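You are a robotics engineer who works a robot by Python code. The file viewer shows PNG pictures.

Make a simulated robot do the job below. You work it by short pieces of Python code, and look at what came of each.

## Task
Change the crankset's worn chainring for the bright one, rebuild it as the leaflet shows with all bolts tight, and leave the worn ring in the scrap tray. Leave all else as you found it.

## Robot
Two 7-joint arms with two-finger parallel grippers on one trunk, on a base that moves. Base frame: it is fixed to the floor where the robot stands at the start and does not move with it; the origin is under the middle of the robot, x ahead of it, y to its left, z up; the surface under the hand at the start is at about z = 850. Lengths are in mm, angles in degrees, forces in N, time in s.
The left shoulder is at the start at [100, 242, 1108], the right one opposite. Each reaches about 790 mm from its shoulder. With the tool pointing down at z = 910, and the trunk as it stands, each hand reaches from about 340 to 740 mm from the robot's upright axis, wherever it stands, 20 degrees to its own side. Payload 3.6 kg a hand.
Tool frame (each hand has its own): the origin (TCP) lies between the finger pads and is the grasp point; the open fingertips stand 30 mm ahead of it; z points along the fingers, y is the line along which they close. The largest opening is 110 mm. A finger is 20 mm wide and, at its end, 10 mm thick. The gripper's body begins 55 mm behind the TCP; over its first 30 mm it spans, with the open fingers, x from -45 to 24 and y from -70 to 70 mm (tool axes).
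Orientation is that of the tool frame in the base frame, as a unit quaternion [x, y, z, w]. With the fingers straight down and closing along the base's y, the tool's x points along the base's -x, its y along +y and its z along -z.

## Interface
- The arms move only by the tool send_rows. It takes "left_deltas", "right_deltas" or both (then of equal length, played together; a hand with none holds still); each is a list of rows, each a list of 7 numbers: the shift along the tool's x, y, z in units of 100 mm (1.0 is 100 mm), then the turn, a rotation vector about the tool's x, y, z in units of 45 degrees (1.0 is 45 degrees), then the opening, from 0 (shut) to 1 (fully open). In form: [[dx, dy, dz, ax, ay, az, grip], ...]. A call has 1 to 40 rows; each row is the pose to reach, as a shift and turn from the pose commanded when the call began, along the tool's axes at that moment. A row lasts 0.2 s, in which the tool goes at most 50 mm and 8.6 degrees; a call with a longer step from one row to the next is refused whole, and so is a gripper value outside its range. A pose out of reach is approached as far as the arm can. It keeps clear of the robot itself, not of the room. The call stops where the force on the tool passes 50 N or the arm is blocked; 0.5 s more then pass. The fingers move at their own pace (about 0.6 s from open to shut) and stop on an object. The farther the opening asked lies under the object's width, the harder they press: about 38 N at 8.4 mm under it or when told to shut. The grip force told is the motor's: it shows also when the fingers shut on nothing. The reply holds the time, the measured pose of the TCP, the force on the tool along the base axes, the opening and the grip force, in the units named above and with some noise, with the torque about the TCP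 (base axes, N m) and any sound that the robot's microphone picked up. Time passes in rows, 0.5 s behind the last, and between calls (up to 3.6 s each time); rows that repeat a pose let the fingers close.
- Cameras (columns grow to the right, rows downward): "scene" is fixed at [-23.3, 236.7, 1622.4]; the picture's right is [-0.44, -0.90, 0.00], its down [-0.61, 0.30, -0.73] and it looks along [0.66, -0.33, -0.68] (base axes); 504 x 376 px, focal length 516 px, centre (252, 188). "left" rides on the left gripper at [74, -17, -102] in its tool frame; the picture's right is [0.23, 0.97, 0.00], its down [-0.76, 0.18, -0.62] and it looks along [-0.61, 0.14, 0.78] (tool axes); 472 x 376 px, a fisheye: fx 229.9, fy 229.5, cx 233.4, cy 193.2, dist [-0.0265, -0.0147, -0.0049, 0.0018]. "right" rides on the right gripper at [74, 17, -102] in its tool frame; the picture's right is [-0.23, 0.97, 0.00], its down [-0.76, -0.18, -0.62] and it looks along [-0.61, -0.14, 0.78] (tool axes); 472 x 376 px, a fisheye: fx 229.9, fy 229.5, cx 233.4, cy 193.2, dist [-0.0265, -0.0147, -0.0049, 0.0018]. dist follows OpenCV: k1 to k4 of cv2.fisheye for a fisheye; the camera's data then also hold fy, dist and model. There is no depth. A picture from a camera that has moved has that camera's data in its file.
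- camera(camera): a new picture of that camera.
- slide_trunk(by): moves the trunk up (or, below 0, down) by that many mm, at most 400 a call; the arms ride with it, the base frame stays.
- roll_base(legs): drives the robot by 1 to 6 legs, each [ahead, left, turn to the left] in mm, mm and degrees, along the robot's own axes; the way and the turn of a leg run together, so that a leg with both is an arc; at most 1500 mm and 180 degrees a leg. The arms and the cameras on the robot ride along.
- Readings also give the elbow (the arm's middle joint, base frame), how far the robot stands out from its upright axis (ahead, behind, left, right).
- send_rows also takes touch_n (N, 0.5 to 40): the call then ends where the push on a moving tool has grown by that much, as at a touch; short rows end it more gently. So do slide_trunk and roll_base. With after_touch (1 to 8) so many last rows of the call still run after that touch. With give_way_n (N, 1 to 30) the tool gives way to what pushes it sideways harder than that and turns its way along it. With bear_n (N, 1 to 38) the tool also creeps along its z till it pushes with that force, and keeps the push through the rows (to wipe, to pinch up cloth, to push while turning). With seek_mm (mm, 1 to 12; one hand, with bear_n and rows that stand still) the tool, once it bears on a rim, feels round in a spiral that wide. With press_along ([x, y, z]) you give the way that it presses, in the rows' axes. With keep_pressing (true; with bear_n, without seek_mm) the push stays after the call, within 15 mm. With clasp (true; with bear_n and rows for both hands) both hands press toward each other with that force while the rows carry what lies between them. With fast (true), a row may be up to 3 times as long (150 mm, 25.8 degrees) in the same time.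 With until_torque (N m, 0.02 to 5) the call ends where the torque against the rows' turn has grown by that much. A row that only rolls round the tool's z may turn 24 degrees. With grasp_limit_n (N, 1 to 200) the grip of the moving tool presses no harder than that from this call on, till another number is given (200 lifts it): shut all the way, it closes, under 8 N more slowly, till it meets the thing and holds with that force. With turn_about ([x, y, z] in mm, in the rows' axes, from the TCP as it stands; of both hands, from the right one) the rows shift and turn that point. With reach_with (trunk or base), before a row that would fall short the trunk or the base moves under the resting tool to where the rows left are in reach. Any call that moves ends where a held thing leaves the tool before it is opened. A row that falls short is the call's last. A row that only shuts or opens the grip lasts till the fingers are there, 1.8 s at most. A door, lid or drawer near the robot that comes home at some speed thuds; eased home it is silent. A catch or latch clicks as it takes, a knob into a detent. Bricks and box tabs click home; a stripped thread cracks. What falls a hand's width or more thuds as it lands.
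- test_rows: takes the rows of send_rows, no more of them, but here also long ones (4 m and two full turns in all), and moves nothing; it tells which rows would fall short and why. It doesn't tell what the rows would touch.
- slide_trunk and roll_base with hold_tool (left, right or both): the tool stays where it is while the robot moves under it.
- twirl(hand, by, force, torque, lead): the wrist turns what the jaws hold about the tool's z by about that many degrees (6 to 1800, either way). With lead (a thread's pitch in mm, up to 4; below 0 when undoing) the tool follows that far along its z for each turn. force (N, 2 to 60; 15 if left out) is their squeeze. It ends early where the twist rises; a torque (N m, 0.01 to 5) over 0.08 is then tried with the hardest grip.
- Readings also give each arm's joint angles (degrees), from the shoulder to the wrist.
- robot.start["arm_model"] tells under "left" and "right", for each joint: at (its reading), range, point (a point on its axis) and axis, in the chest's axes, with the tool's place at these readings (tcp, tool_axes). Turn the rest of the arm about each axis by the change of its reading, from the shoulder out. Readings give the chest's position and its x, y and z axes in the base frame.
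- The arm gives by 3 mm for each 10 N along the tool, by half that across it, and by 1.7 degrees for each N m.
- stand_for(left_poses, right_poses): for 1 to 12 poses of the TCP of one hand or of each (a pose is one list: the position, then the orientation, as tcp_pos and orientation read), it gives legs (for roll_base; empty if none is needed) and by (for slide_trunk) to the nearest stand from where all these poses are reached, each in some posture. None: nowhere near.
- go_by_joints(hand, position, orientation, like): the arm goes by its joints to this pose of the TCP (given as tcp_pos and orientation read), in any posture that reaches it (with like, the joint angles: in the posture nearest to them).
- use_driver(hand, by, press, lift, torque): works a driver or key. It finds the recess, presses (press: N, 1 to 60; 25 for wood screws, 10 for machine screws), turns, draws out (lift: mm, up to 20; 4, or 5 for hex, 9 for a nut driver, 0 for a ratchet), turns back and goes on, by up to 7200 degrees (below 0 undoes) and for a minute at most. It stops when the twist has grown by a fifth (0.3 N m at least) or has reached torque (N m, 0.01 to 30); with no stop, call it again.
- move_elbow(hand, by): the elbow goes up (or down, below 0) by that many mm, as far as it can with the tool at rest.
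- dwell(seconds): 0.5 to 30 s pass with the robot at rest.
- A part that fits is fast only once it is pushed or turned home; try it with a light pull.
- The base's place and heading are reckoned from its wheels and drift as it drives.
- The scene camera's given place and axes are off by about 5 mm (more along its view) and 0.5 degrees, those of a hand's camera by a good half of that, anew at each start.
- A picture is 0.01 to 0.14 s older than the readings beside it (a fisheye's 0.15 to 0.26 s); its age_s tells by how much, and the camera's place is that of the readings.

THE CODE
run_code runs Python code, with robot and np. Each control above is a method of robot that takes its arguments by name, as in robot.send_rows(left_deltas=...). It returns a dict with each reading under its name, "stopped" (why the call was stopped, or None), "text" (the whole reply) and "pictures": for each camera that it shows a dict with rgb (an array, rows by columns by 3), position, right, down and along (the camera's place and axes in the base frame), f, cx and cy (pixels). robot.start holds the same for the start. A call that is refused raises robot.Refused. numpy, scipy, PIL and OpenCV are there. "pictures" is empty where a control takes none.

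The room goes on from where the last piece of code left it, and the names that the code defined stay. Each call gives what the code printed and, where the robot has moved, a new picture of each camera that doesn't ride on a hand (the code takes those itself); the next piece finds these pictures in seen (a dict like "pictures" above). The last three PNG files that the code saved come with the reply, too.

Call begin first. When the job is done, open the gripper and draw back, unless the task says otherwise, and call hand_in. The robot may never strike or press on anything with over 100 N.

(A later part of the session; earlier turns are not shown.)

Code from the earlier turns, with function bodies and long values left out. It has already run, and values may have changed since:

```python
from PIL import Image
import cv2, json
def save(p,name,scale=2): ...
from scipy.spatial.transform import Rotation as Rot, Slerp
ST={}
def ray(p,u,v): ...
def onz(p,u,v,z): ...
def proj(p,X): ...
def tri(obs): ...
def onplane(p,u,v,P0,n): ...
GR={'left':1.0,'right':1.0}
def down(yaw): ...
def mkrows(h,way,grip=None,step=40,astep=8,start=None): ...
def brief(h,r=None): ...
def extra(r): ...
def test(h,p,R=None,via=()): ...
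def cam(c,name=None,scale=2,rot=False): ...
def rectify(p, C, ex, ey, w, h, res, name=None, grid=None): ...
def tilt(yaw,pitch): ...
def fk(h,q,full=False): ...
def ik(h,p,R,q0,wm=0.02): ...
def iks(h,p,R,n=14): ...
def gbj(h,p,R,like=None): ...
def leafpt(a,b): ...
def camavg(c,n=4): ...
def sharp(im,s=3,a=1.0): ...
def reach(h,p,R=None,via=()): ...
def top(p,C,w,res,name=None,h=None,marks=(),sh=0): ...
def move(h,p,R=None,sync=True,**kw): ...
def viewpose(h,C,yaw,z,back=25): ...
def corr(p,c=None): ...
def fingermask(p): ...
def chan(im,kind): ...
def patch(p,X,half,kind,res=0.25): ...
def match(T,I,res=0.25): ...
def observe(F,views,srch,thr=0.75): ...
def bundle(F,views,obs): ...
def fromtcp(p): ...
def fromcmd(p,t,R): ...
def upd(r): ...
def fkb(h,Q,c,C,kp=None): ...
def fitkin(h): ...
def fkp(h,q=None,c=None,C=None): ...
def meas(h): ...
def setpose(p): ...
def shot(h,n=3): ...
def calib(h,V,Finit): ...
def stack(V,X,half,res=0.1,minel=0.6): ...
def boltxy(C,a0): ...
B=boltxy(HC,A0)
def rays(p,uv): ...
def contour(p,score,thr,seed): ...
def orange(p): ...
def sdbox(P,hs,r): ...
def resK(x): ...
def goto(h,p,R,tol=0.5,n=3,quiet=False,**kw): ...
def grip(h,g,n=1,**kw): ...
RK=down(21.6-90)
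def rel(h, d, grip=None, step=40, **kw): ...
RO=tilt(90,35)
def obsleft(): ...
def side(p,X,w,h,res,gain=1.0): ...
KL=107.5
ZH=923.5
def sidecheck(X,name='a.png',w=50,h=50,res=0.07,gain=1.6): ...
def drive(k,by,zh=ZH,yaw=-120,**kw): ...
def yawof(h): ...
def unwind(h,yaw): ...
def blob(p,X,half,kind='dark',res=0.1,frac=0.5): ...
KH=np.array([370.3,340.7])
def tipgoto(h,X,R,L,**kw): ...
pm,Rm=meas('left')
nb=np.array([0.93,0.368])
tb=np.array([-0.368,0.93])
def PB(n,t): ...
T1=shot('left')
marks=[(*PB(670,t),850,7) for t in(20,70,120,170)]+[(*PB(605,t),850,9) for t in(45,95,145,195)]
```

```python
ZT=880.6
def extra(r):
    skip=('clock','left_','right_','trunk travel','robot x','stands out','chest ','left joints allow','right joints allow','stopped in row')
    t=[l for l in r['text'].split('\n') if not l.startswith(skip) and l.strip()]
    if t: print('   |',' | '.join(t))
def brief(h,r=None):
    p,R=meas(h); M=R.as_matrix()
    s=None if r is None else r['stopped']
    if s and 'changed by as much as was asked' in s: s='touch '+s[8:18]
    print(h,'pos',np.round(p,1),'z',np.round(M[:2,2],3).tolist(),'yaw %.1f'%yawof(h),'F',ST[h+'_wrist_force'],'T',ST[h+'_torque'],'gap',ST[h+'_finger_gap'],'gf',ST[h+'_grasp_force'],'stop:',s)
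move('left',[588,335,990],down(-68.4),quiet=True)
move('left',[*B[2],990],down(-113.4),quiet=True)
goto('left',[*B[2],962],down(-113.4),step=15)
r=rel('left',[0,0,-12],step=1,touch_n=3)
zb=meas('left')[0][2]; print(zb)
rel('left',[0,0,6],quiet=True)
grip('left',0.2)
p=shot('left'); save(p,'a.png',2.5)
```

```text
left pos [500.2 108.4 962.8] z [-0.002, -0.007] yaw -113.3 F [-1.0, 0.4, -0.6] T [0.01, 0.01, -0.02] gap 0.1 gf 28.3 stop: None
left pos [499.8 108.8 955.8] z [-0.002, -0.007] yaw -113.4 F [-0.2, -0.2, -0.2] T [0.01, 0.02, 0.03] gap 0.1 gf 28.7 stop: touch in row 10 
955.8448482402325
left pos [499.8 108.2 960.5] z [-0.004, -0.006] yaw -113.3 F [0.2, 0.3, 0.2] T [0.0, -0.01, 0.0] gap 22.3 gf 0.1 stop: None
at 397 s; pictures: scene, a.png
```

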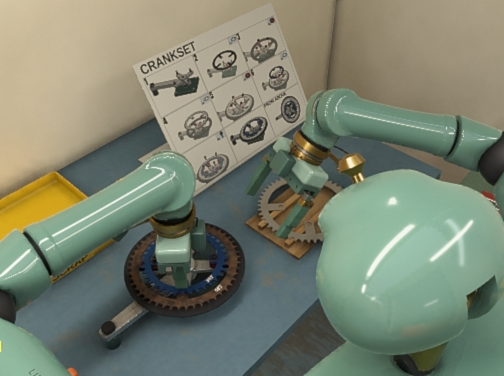

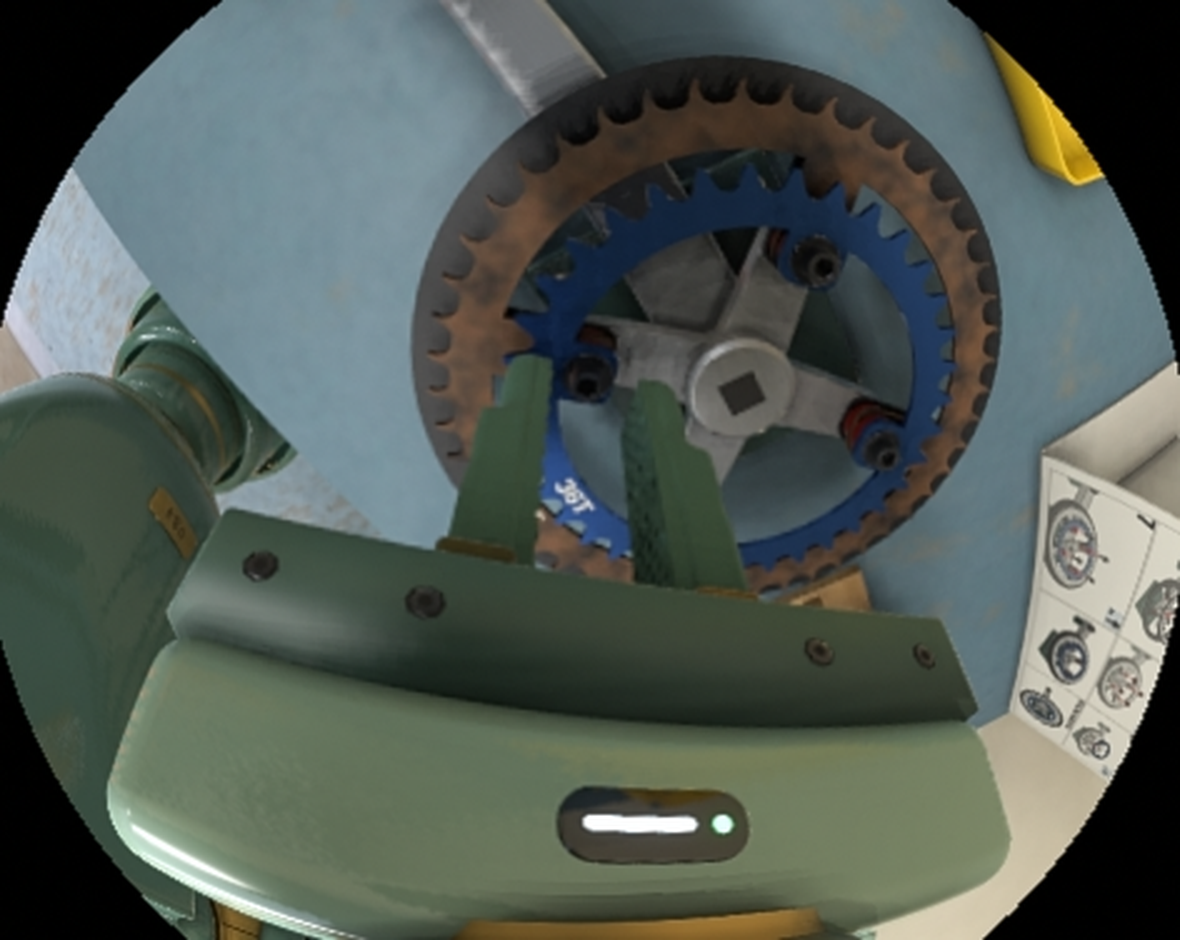

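```python
move('right',[520,-40,985],RO,quiet=True)
goto('left',[*B[2],950.8],down(-113.4),step=5)
r=upd(robot.twirl(hand='left',by=-1080,force=15,lead=-1.0)); brief('left',r); extra(r); print(r['clock'])
p=shot('left'); save(p,'a.png',2.5)
p,im=sidecheck(np.r_[B[2],ZH],'b.png')
```

```text
left pos [500.  108.4 950.9] z [-0.001, 0.002] yaw -113.4 F [-0.1, 0.0, 0.8] T [-0.02, -0.03, 0.02] gap 22.3 gf 0.1 stop: None
left pos [500.3 108.6 955.8] z [-0.006, -0.015] yaw 68.7 F [0.5, 0.2, 0.0] T [0.05, 0.0, -0.02] gap 15.8 gf 0.0 stop: None
   | fingers rolled: -1080.0 | strokes: 7
466.6
at 468 s; pictures: scene, a.png, b.png
```

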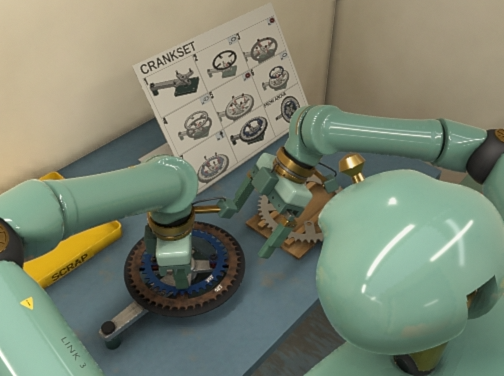

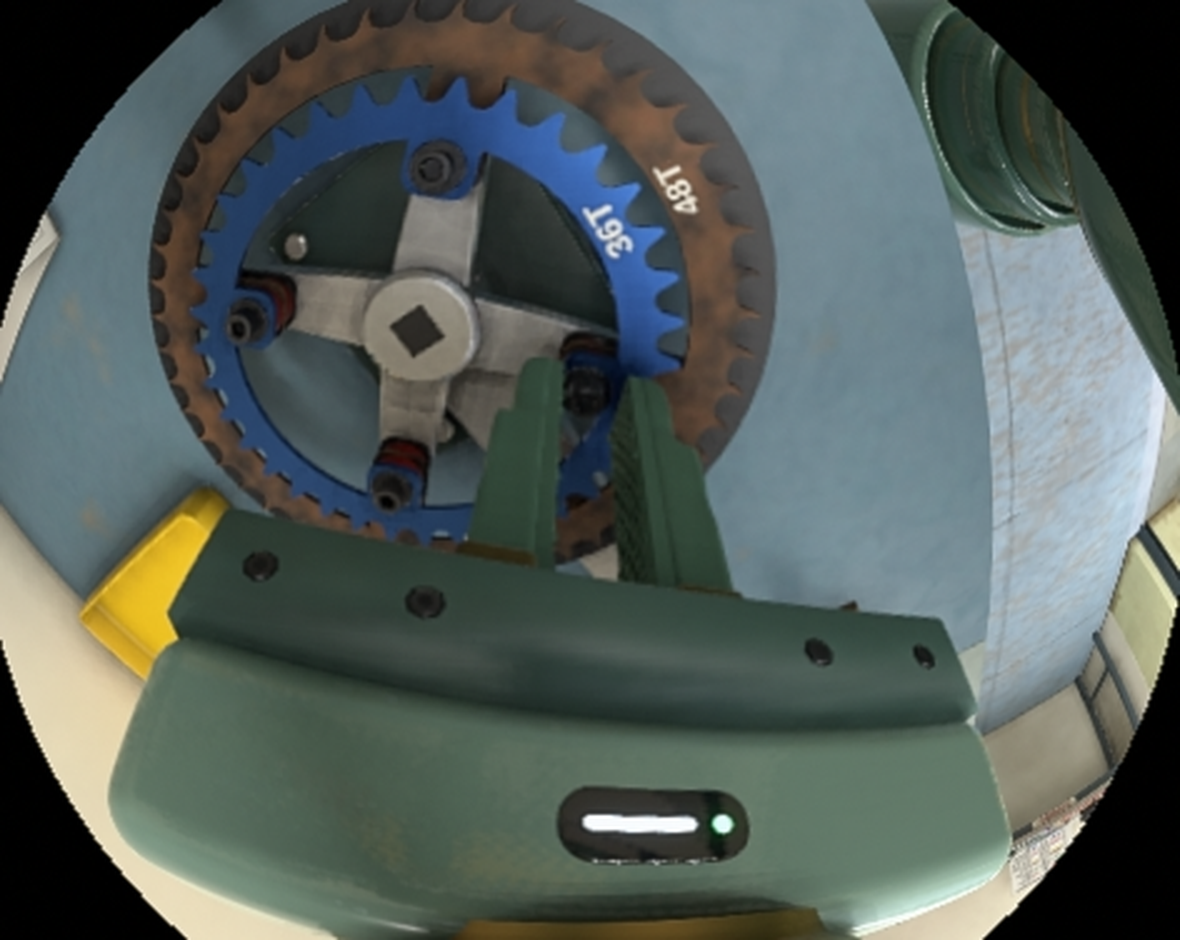

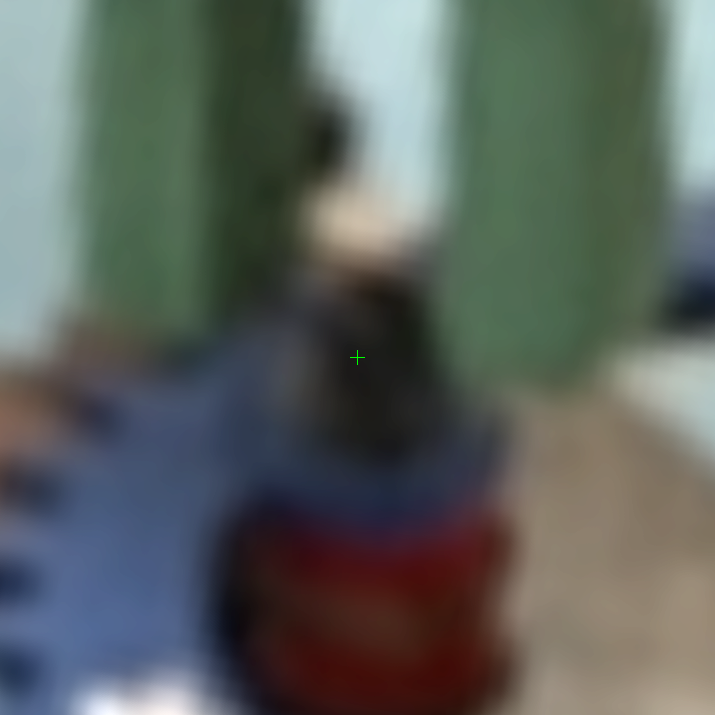

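```python
GR['left']=0.17
goto('left',[*B[2],953.8],down(40),step=5)
r=upd(robot.twirl(hand='left',by=-1800,force=15,lead=-1.0)); brief('left',r); extra(r); print(r['clock'])
p=shot('left'); save(p,'a.png',2.5)
p,im=sidecheck(np.r_[B[2],ZH],'b.png')
```

```text
left pos [499.6 108.3 954.4] z [0.002, -0.003] yaw 40.0 F [0.4, 0.1, 0.7] T [0.0, -0.03, -0.02] gap 18.9 gf 0.0 stop: None
left pos [501.  107.6 959.6] z [-0.004, -0.004] yaw 90.3 F [1.1, 0.1, 0.4] T [0.01, 0.01, -0.02] gap 8.7 gf 23.1 stop: it has come off its thread and is still held
   | fingers rolled: -230.0 | strokes: 2 | stopped: it has come off its thread and is still held
485.3
at 486 s; pictures: scene, a.png, b.png
```

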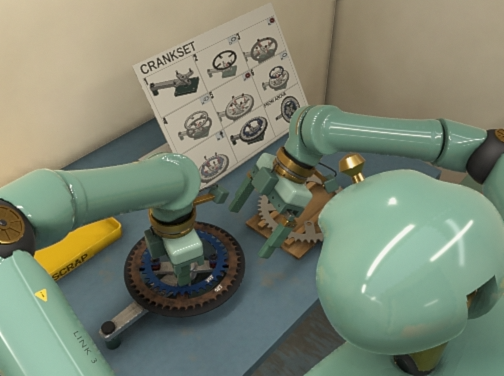

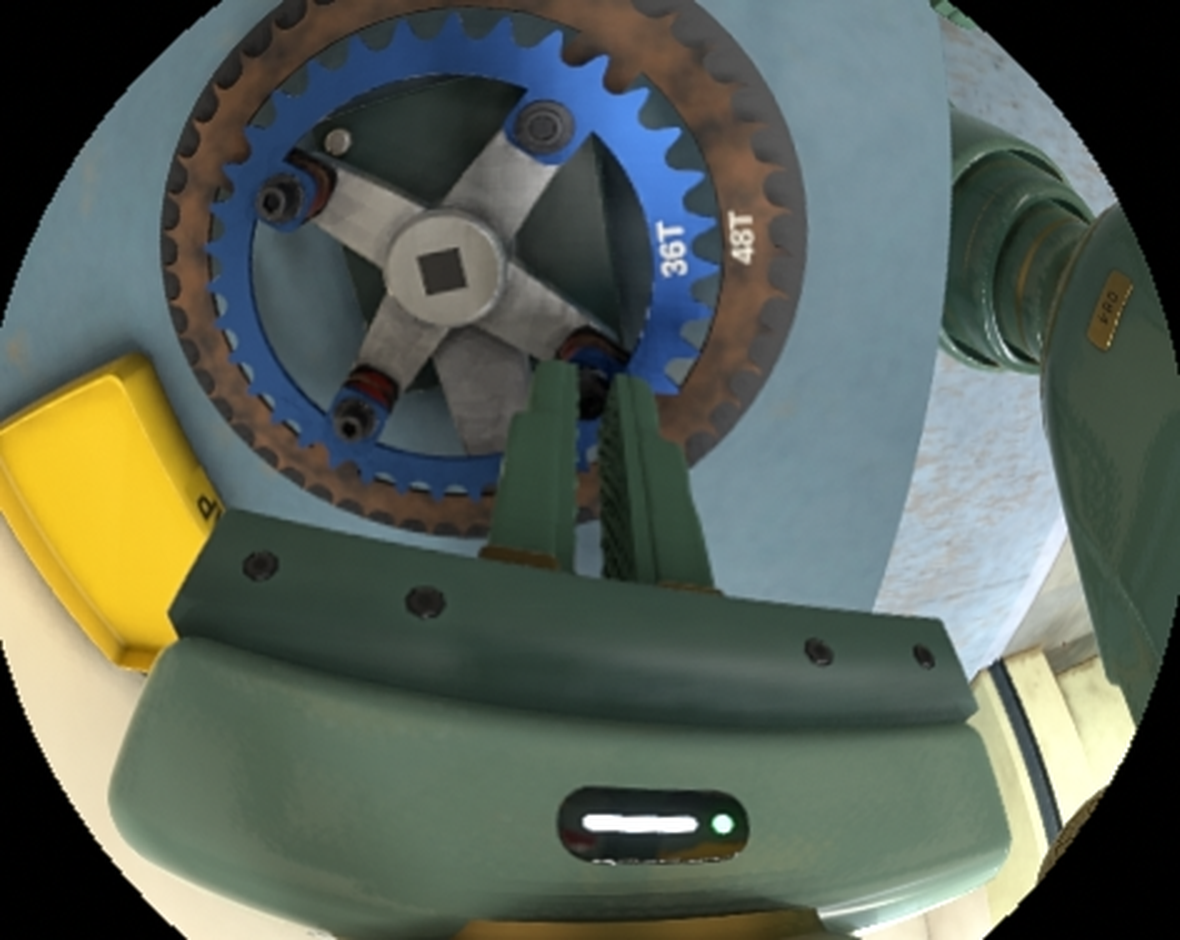

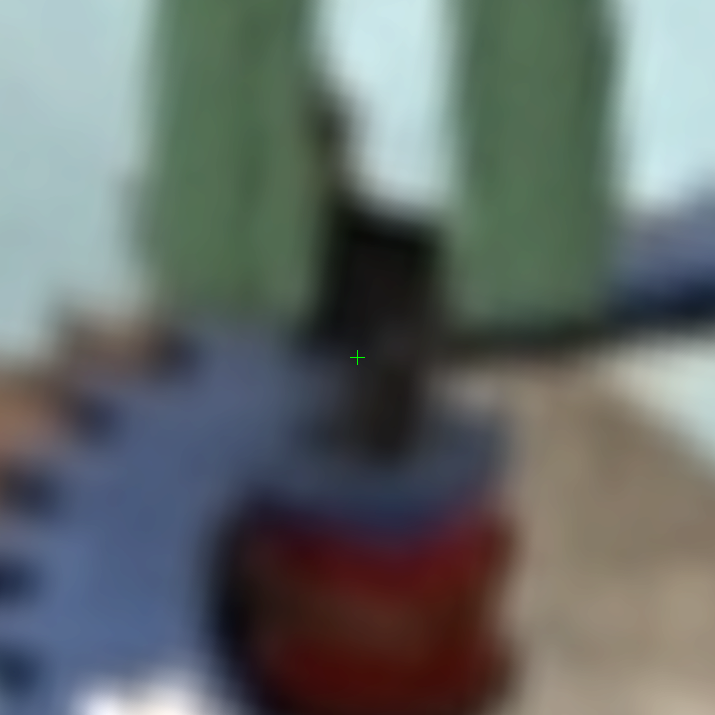

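```python
GR['left']=0.0
rel('left',[0,0,16],step=3,touch_n=6)
rel('left',[0,0,22],step=10)
def heldviews(yaws,L=38,w=30,h=44,gain=1.3):
    ims=[];ps=[]
    for yw in yaws:
        if yw is not None: unwind('left',yw); move('left',meas('left')[0],down(yw),quiet=True)
        p=obsleft(); T,R=p['L']; X=T+R.apply([0,0,L]); im,ex=side(p,X,w,h,0.07,gain); H,W=im.shape[:2]
        cv2.line(im,(W//2,0),(W//2,H),(0,255,0),1); cv2.line(im,(0,H//2),(W,H//2),(0,255,0),1); ims.append(im); ps.append(p); print('ex in tool',R.inv().apply(ex))
    return np.hstack(ims),ps
im,ps=heldviews([None,0,-90]); Image.fromarray(im).save('a.png')
p=shot('left'); save(p,'b.png',2.5)
```

```text
left pos [500.6 107.2 976.3] z [-0.003, -0.005] yaw 90.3 F [0.4, -0.3, -0.3] T [0.01, 0.0, 0.0] gap 8.7 gf 22.8 stop: None
left pos [500.5 107.3 998.3] z [-0.003, -0.007] yaw 90.3 F [-0.2, 0.8, -0.5] T [0.02, 0.0, 0.0] gap 8.7 gf 22.7 stop: None
ex in tool [-0.01 -1.   -0.  ]
ex in tool [-1.    0.01 -0.  ]
ex in tool [ 0.02  1.   -0.  ]
at 497 s; pictures: scene, a.png, b.png
```

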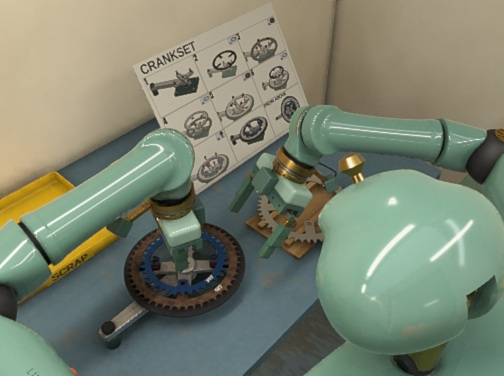

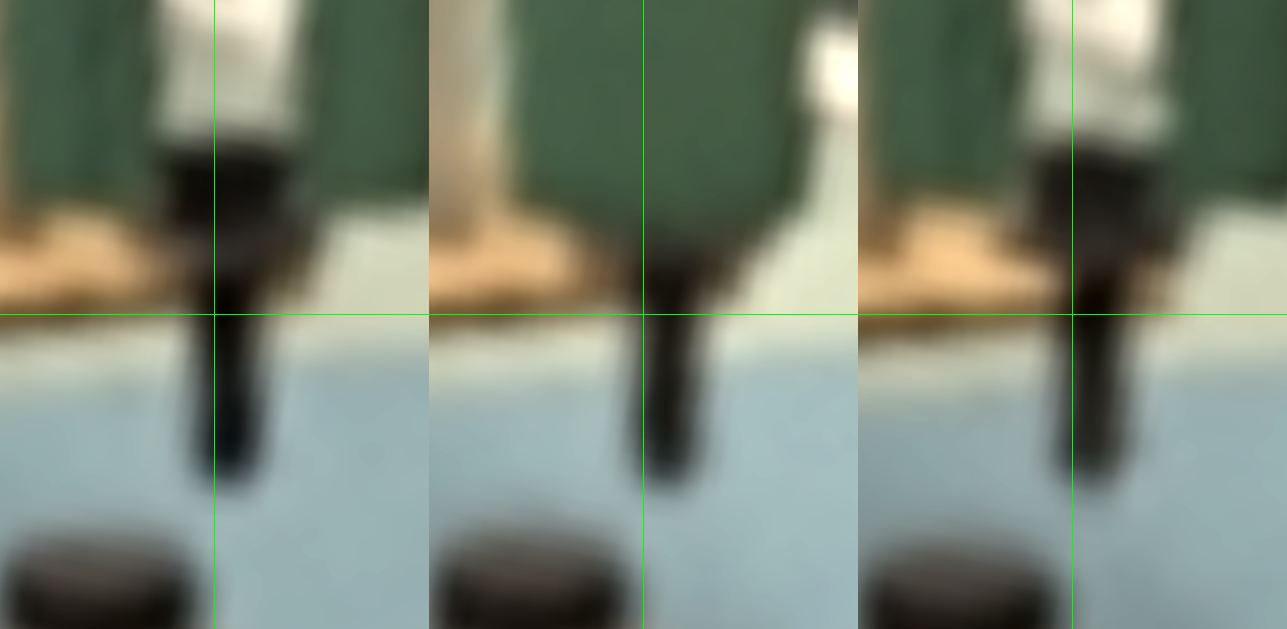

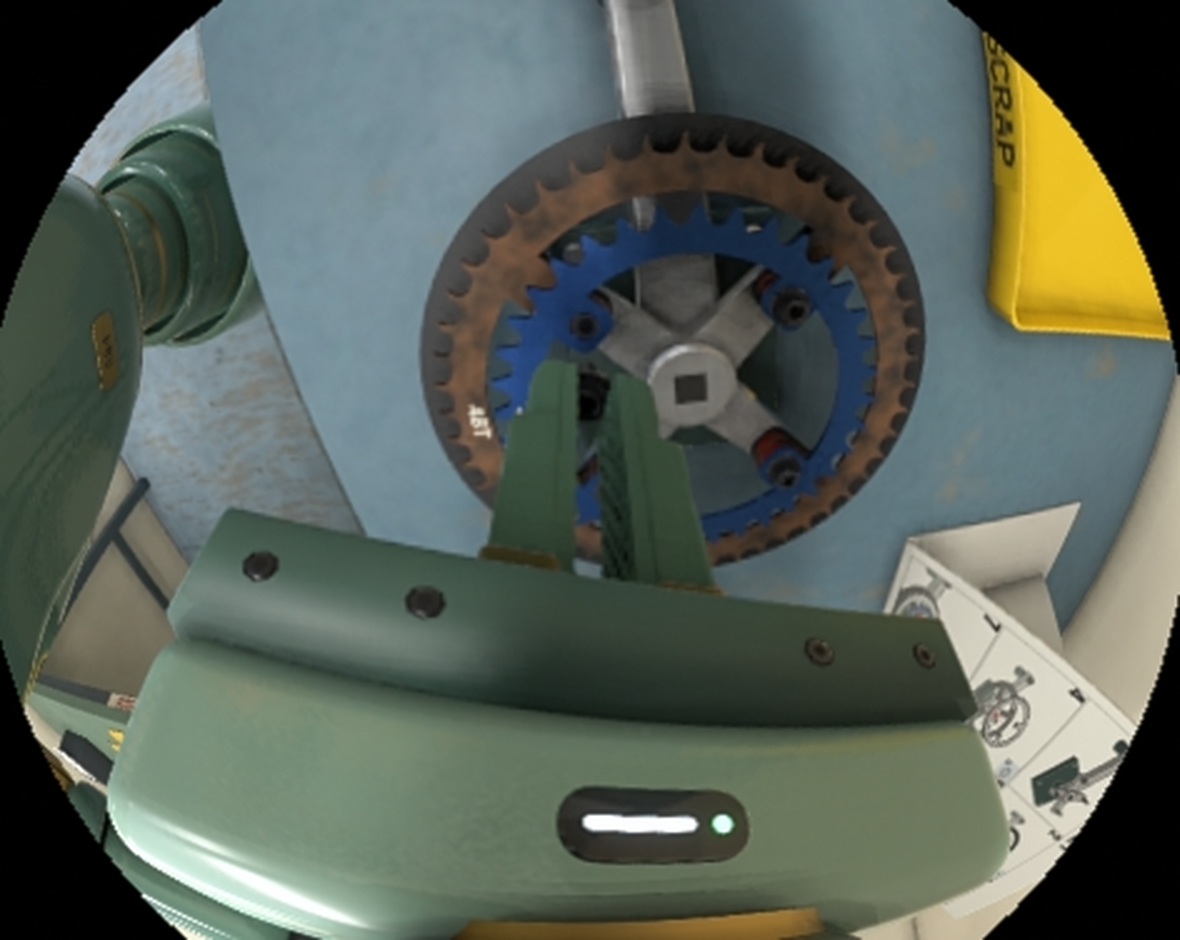

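```python
BP=[PB(665,t) for t in (20,70,120,170)]
RP=down(-68.4)
move('left',[*BP[3],990],RP,quiet=True)
goto('left',[*BP[3],907],RP,step=25,tol=1.5)
r=rel('left',[0,0,-11],step=0.7,touch_n=2)
r=upd(robot.dwell(seconds=0.6)); brief('left')
p=shot('left'); save(p,'a.png',2.5)
```

```text
left pos [556.4 402.7 906.8] z [-0.003, -0.001] yaw -68.4 F [-0.1, 0.7, -0.8] T [0.03, 0.02, -0.03] gap 8.7 gf 22.5 stop: None
left pos [557.  401.8 899.7] z [-0.003, -0.001] yaw -68.4 F [0.2, 0.1, 0.7] T [-0.01, 0.02, 0.01] gap 8.7 gf 22.8 stop: touch in row 14 
left pos [557.6 401.2 900.2] z [-0.002, -0.001] yaw -68.5 F [0.5, -0.9, 0.4] T [0.04, 0.0, -0.02] gap 8.7 gf 22.9 stop: None
at 505 s; pictures: scene, a.png
```

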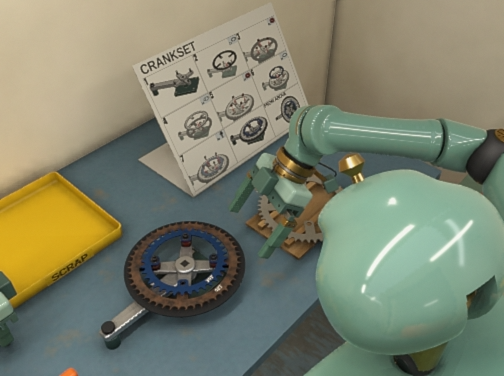

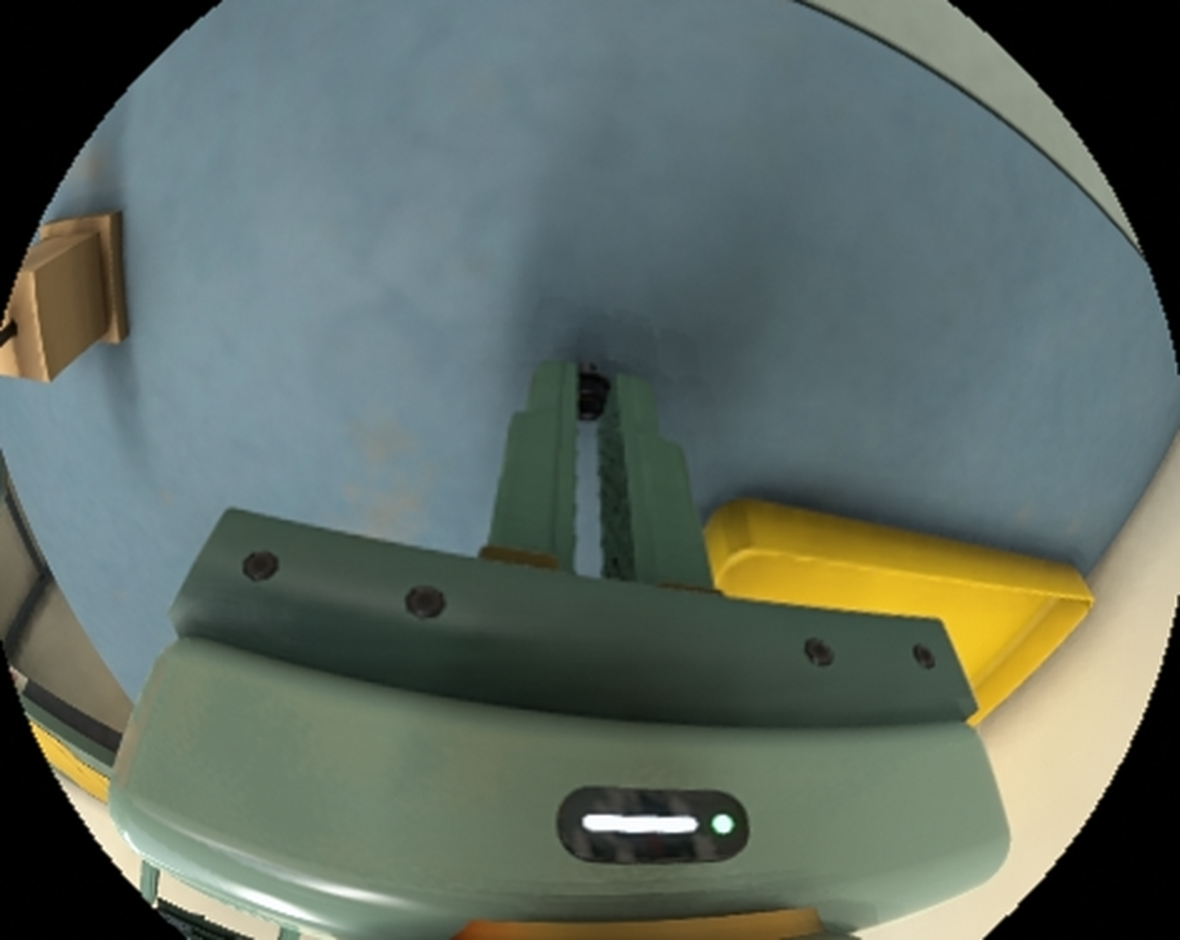

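```python
grip('left',0.17,3)
p=shot('left'); save(p,'a.png',2.5)
```

```text
left pos [557.3 401.1 899.6] z [-0.003, -0.001] yaw -68.5 F [-1.1, 1.3, -0.9] T [0.01, -0.01, 0.0] gap 18.6 gf 0.1 stop: None
at 507 s; pictures: scene, a.png
```

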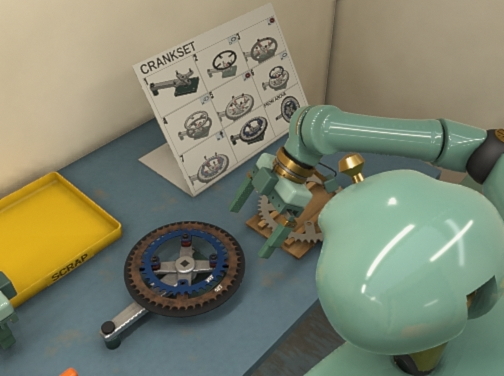

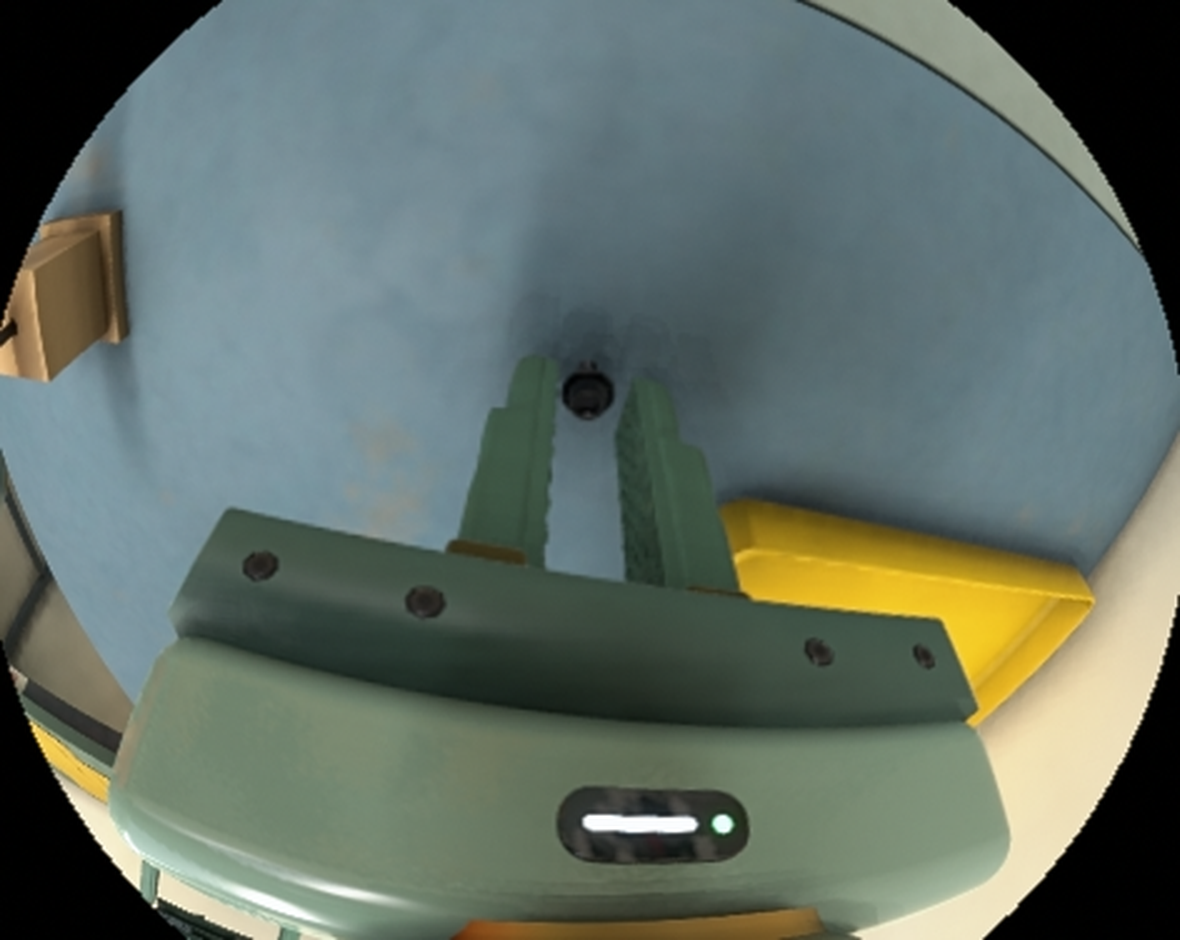

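```python
BREF={3:p}
rel('left',[0,0,25],step=8,quiet=True)
def travel(h,xy,R,z=990,grip=None,yaw=None):
    pm,Rm=meas(h)
    if pm[2]<z-8: move(h,[pm[0],pm[1],z],Rm,quiet=True)
    if yaw is not None: unwind(h,yaw)
    r=move(h,[xy[0],xy[1],z],R,quiet=True,grip=grip)
    if r['stopped']: brief(h,r); raise RuntimeError('stopped')
def unscrew(k):
    travel('left',B[k],down(-113.4),grip=0.2,yaw=-113.4)
    goto('left',[*B[k],962],down(-113.4),step=15,quiet=True)
    goto('left',[*B[k],951.0],down(-113.4),step=4,touch_n=5)
    r=upd(robot.twirl(hand='left',by=-900,force=15,lead=-0.8)); brief('left',r); extra(r)
    if not r['stopped']:
        GR['left']=0.17; y=min(yawof('left'),20)
        goto('left',[*B[k],953.4],down(y),step=5)
        r=upd(robot.twirl(hand='left',by=-900,force=15,lead=-0.8)); brief('left',r); extra(r)
    return r
move('right',[545,-60,990],RO,quiet=True)
r=unscrew(1)
if r['stopped'] and 'come off' in r['stopped']:
    GR['left']=0.0
    rel('left',[0,0,16],step=3,touch_n=6); rel('left',[0,0,22],step=10)
    im,ps=heldviews([None,0,-90]); Image.fromarray(im).save('a.png')
```

```text
left pos [568.2 135.2 951. ] z [0.001, -0.001] yaw -113.3 F [0.5, 0.8, 0.1] T [-0.02, 0.01, -0.01] gap 21.8 gf 0.1 stop: None
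left pos [568.7 135.9 955.1] z [-0.011, -0.018] yaw 67.7 F [-0.3, -1.1, -0.1] T [0.01, 0.0, -0.02] gap 16.8 gf 0.1 stop: None
   | fingers rolled: -900.0 | strokes: 6
left pos [567.5 135.3 953.5] z [0.004, 0.004] yaw 19.6 F [0.6, 0.0, 0.7] T [-0.02, -0.03, -0.02] gap 19.1 gf 0.1 stop: None
left pos [568.6 136.3 959.8] z [0.004, -0.008] yaw 89.7 F [1.1, 0.2, 0.3] T [-0.02, -0.02, 0.0] gap 7.9 gf 27.9 stop: it has come off its thread and is still held
   | fingers rolled: -250.0 | strokes: 2 | stopped: it has come off its thread and is still held
left pos [569.7 136.2 976.4] z [0.004, -0.007] yaw 89.8 F [-0.3, -0.2, -0.3] T [0.01, -0.02, 0.01] gap 7.9 gf 27.9 stop: None
left pos [568.8 135.1 998.2] z [0.003, -0.009] yaw 89.7 F [0.4, 0.1, 0.4] T [0.01, -0.01, -0.01] gap 7.9 gf 27.9 stop: None
ex in tool [ 0.13 -0.99  0.  ]
ex in tool [-0.99 -0.14 -0.  ]
ex in tool [-0.14  0.99  0.  ]
at 602 s; pictures: scene, a.png
```

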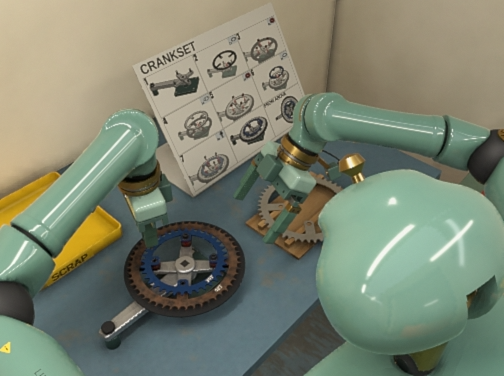

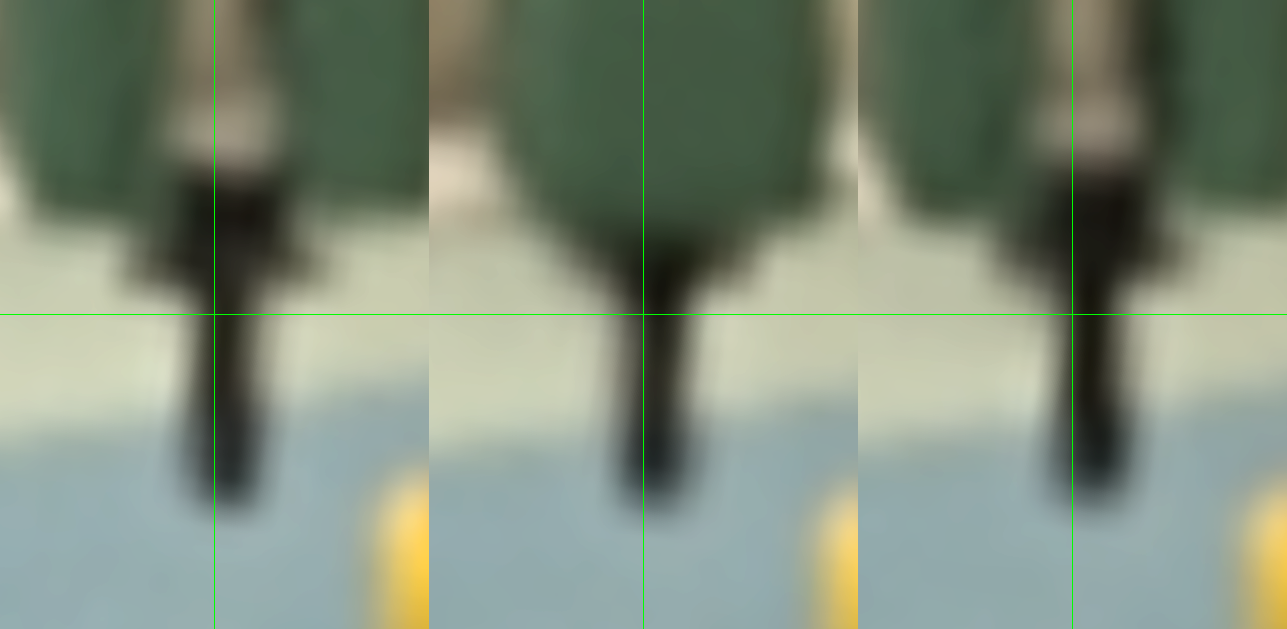

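```python
def shank(p,z0=38.5,z1=48):
    T,R=p['L']; X=T+R.apply([0,0,(z0+z1)/2]); q=corr(p); d=X-q['position']; d[2]=0; d/=np.linalg.norm(d); ex=np.array([d[1],-d[0],0])
    q=dict(q); q['rgb']=q['rgb'].astype(np.float32)
    dz=R.apply([0,0,1]); ex=ex-dz*(ex@dz)
    im=rectify(q,X+ex*1,ex,dz,12,z1-z0,0.1).mean(2); xs=np.arange(im.shape[1])*0.1-6+1
    l=im[:,:8].mean(1,keepdims=True); r_=im[:,-8:].mean(1,keepdims=True); bg=l+(r_-l)*np.linspace(0,1,im.shape[1])[None]
    w=np.clip(1-im/bg-0.15,0,None); c=(w*xs).sum(1)/w.sum(1); zz=np.arange(len(c))*0.1-(z1-z0)/2
    a,b=np.polyfit(zz,c,1); return R.inv().apply(ex)[:2],a,b
def lean(ps):
    o=[shank(p) for p in ps]; A=np.array([[e[0],e[1],1] for e,a,b in o])
    s=np.linalg.lstsq(A,[a for e,a,b in o],rcond=None)[0]; t=np.linalg.lstsq(A,[b for e,a,b in o],rcond=None)[0]
    print('lean deg',np.degrees(s),'offset',t); return s[:2],t[:2]
def upright(R,s): return R*Rot.from_rotvec([s[1],-s[0],0])
s,t=lean(ps); print(upright(RP,s).apply([s[0],s[1],1])*100)
def standbolt(j,s):
    R=upright(RP,s*0.8)
    travel('left',BP[j],R,yaw=-68)
    goto('left',[*BP[j],907],R,step=25,tol=1.5,quiet=True)
    r=rel('left',[0,0,-11],step=0.7,touch_n=2)
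    assert r['stopped'] and 897<meas('left')[0][2]<904
    grip('left',0.17,3)
    p=shot('left'); BREF[j]=p
    rel('left',[0,0,25],step=8,quiet=True)
    return p
p=standbolt(2,s); save(p,'a.png',2.5)
```

```text
lean deg [0.7  0.98 0.47] offset [0.21 0.36 1.06]
[  -0.     -0.   -100.02]
left pos [573.8 356.2 900.4] z [-0.009, -0.014] yaw -68.4 F [1.1, -0.3, -0.3] T [0.01, -0.03, -0.02] gap 7.9 gf 27.8 stop: touch in row 15 
left pos [574.6 355.8 899.4] z [-0.011, -0.015] yaw -68.3 F [0.9, 0.3, 0.5] T [0.02, 0.0, 0.01] gap 18.7 gf 0.1 stop: None
at 612 s; pictures: scene, a.png
```

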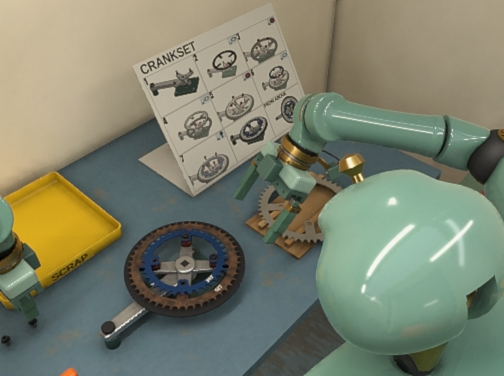

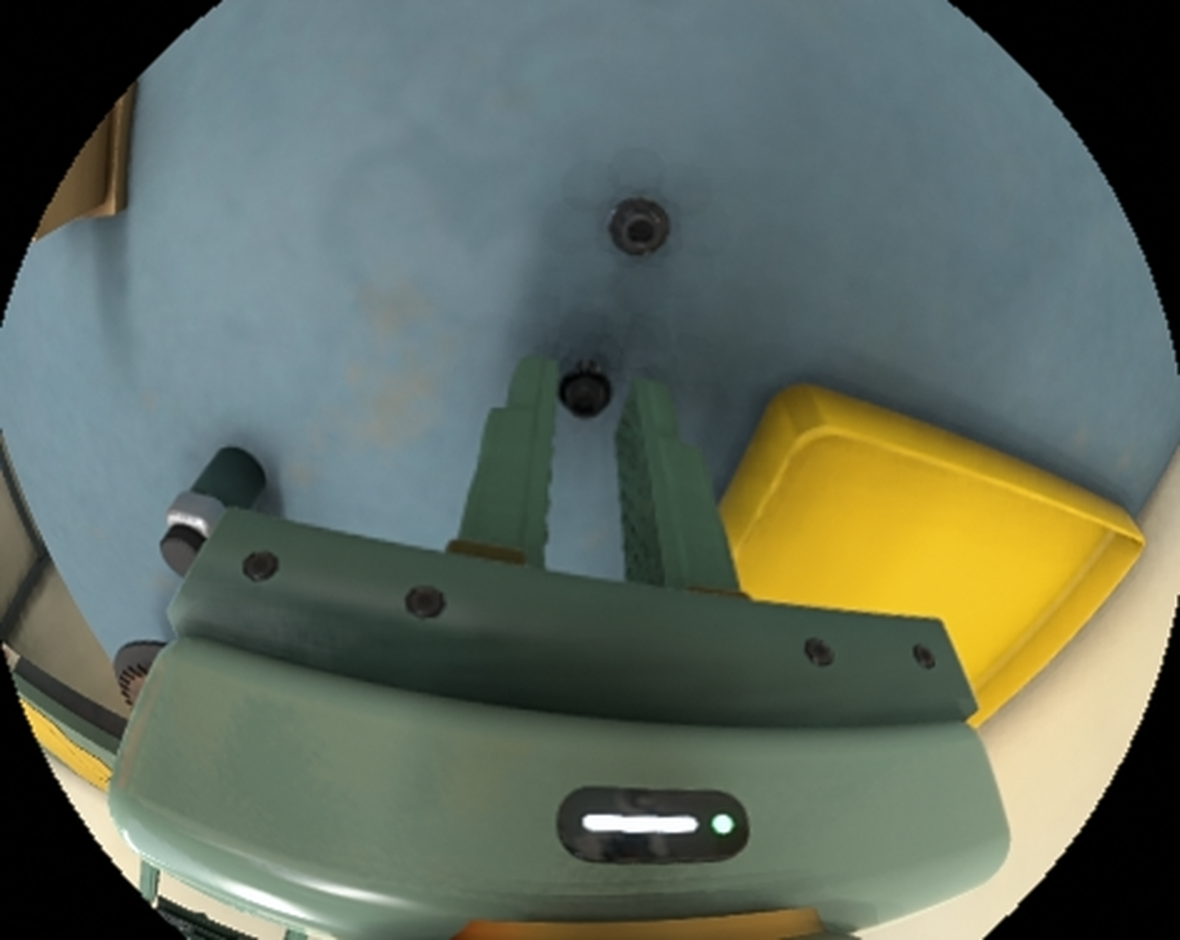

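```python
move('right',[560,-100,990],RO,quiet=True)
def outbolt(k):
    r=unscrew(k)
    assert r['stopped'] and 'come off' in r['stopped']
    GR['left']=0.0
    rel('left',[0,0,16],step=3,touch_n=6); rel('left',[0,0,22],step=10)
    y=yawof('left'); y0=90 if y>0 else -90
    im,ps=heldviews([None,0,-90] if y>45 else [None,y-90,y-180] if y>-70 else [None,y+90,y+180] if y<-160 else [0,-90,-180]); Image.fromarray(im).save('a.png')
    return lean(ps)
s,t=outbolt(0)
if np.degrees(np.abs(s)).max()<4:
    p=standbolt(1,s); save(p,'b.png',2)
```

```text
left pos [595.1  66.9 951.1] z [0.0, 0.001] yaw -113.3 F [-0.3, -0.1, 0.5] T [0.0, -0.04, 0.01] gap 21.7 gf 0.0 stop: None
left pos [597.1  68.1 954.6] z [-0.002, -0.008] yaw 68.1 F [0.2, 0.3, -0.5] T [-0.02, -0.02, 0.02] gap 16.0 gf 0.0 stop: None
   | fingers rolled: -900.0 | strokes: 6
left pos [595.3  66.8 954. ] z [0.002, 0.003] yaw 20.1 F [-0.2, 0.4, -0.4] T [0.0, -0.02, 0.0] gap 19.3 gf 0.1 stop: None
left pos [596.6  67.  958.8] z [-0.008, -0.004] yaw 90.5 F [0.1, -0.2, -0.4] T [-0.02, -0.01, -0.04] gap 8.8 gf 24.1 stop: it has come off its thread and is still held
   | fingers rolled: -250.0 | strokes: 2 | stopped: it has come off its thread and is still held
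left pos [596.6  67.6 974.8] z [-0.008, -0.003] yaw 90.5 F [-0.5, -0.2, 0.2] T [0.01, 0.0, -0.03] gap 8.8 gf 24.1 stop: None
left pos [596.4  67.4 999.2] z [-0.006, -0.004] yaw 90.5 F [-0.2, -0.1, -0.1] T [-0.01, 0.0, 0.03] gap 8.8 gf 24.3 stop: None
ex in tool [ 0.19 -0.98 -0.01]
ex in tool [-0.98 -0.18  0.  ]
ex in tool [-0.17  0.98 -0.  ]
lean deg [0.18 0.83 0.19] offset [-0.59  0.78  1.52]
left pos [592.4 308.9 898.7] z [-0.013, -0.009] yaw -68.4 F [0.0, 0.1, -0.1] T [0.0, -0.02, -0.04] gap 8.8 gf 24.8 stop: touch in row 16 
left pos [592.1 309.5 898.1] z [-0.014, -0.009] yaw -68.3 F [-0.4, 0.1, 0.6] T [-0.01, 0.03, -0.02] gap 18.6 gf 0.1 stop: None
at 716 s; pictures: scene, a.png, b.png
```

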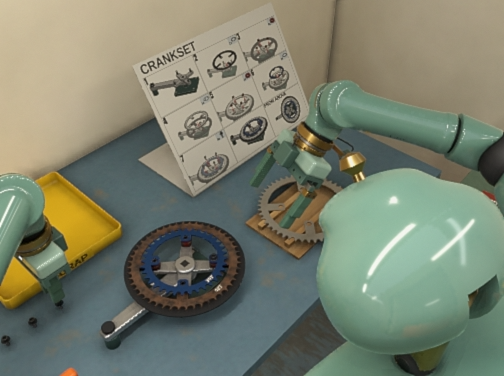

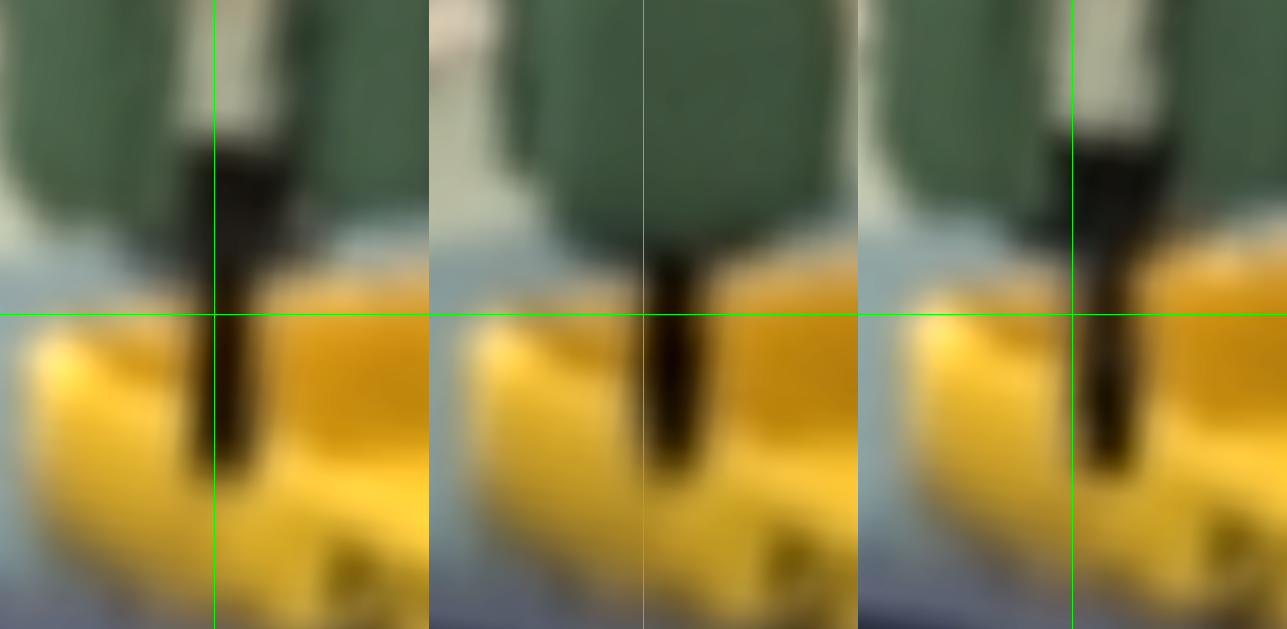

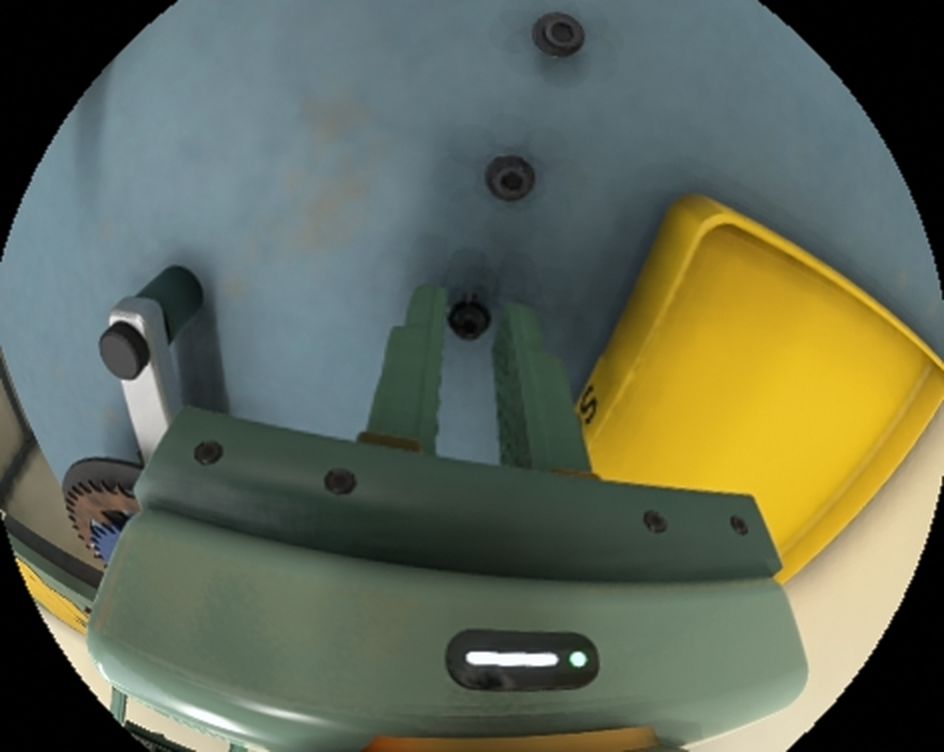

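```python
move('right',[535,-125,990],RO,quiet=True)
s,t=outbolt(3)
if np.degrees(np.abs(s)).max()<4:
    p=standbolt(0,s); save(p,'b.png',2)
```

```text
left pos [526.2  40.8 950. ] z [0.001, 0.0] yaw -113.3 F [0.6, 0.6, -0.3] T [0.0, -0.02, -0.02] gap 21.7 gf 0.0 stop: None
left pos [527.7  41.  955.7] z [-0.007, -0.012] yaw 67.9 F [0.1, -0.2, -0.1] T [0.03, -0.01, 0.03] gap 16.7 gf 0.1 stop: None
   | fingers rolled: -900.0 | strokes: 6
left pos [526.6  40.4 953.2] z [-0.003, 0.002] yaw 20.0 F [-0.7, -0.6, -0.3] T [-0.05, 0.0, 0.03] gap 18.5 gf 0.1 stop: None
left pos [527.8  40.4 960.7] z [0.003, -0.003] yaw 80.7 F [-0.3, -0.2, -0.3] T [-0.02, 0.04, 0.0] gap 8.9 gf 22.1 stop: it has come off its thread and is still held
   | fingers rolled: -240.0 | strokes: 2 | stopped: it has come off its thread and is still held
left pos [526.9  40.5 976.1] z [0.002, -0.004] yaw 80.6 F [1.0, -0.3, 0.5] T [0.02, 0.01, 0.01] gap 8.9 gf 21.7 stop: None
left pos [526.5  40.1 997.6] z [0.002, -0.003] yaw 80.6 F [1.8, -0.7, 0.1] T [0.02, 0.0, 0.0] gap 8.9 gf 22.4 stop: None
ex in tool [-0.12 -0.99  0.  ]
ex in tool [-1.   -0.04 -0.  ]
ex in tool [-0.04  1.    0.  ]
lean deg [-1.61 -0.53  0.23] offset [0.64 0.62 0.63]
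left pos [610.4 261.7 900.3] z [0.0, 0.024] yaw -68.3 F [0.3, 0.2, 0.5] T [-0.04, 0.0, -0.07] gap 8.9 gf 21.7 stop: touch in row 14 
left pos [611.3 262.2 899.2] z [-0.001, 0.025] yaw -68.3 F [0.1, -0.4, 0.2] T [-0.02, 0.02, -0.03] gap 18.9 gf 0.1 stop: None
at 817 s; pictures: scene, a.png, b.png
```

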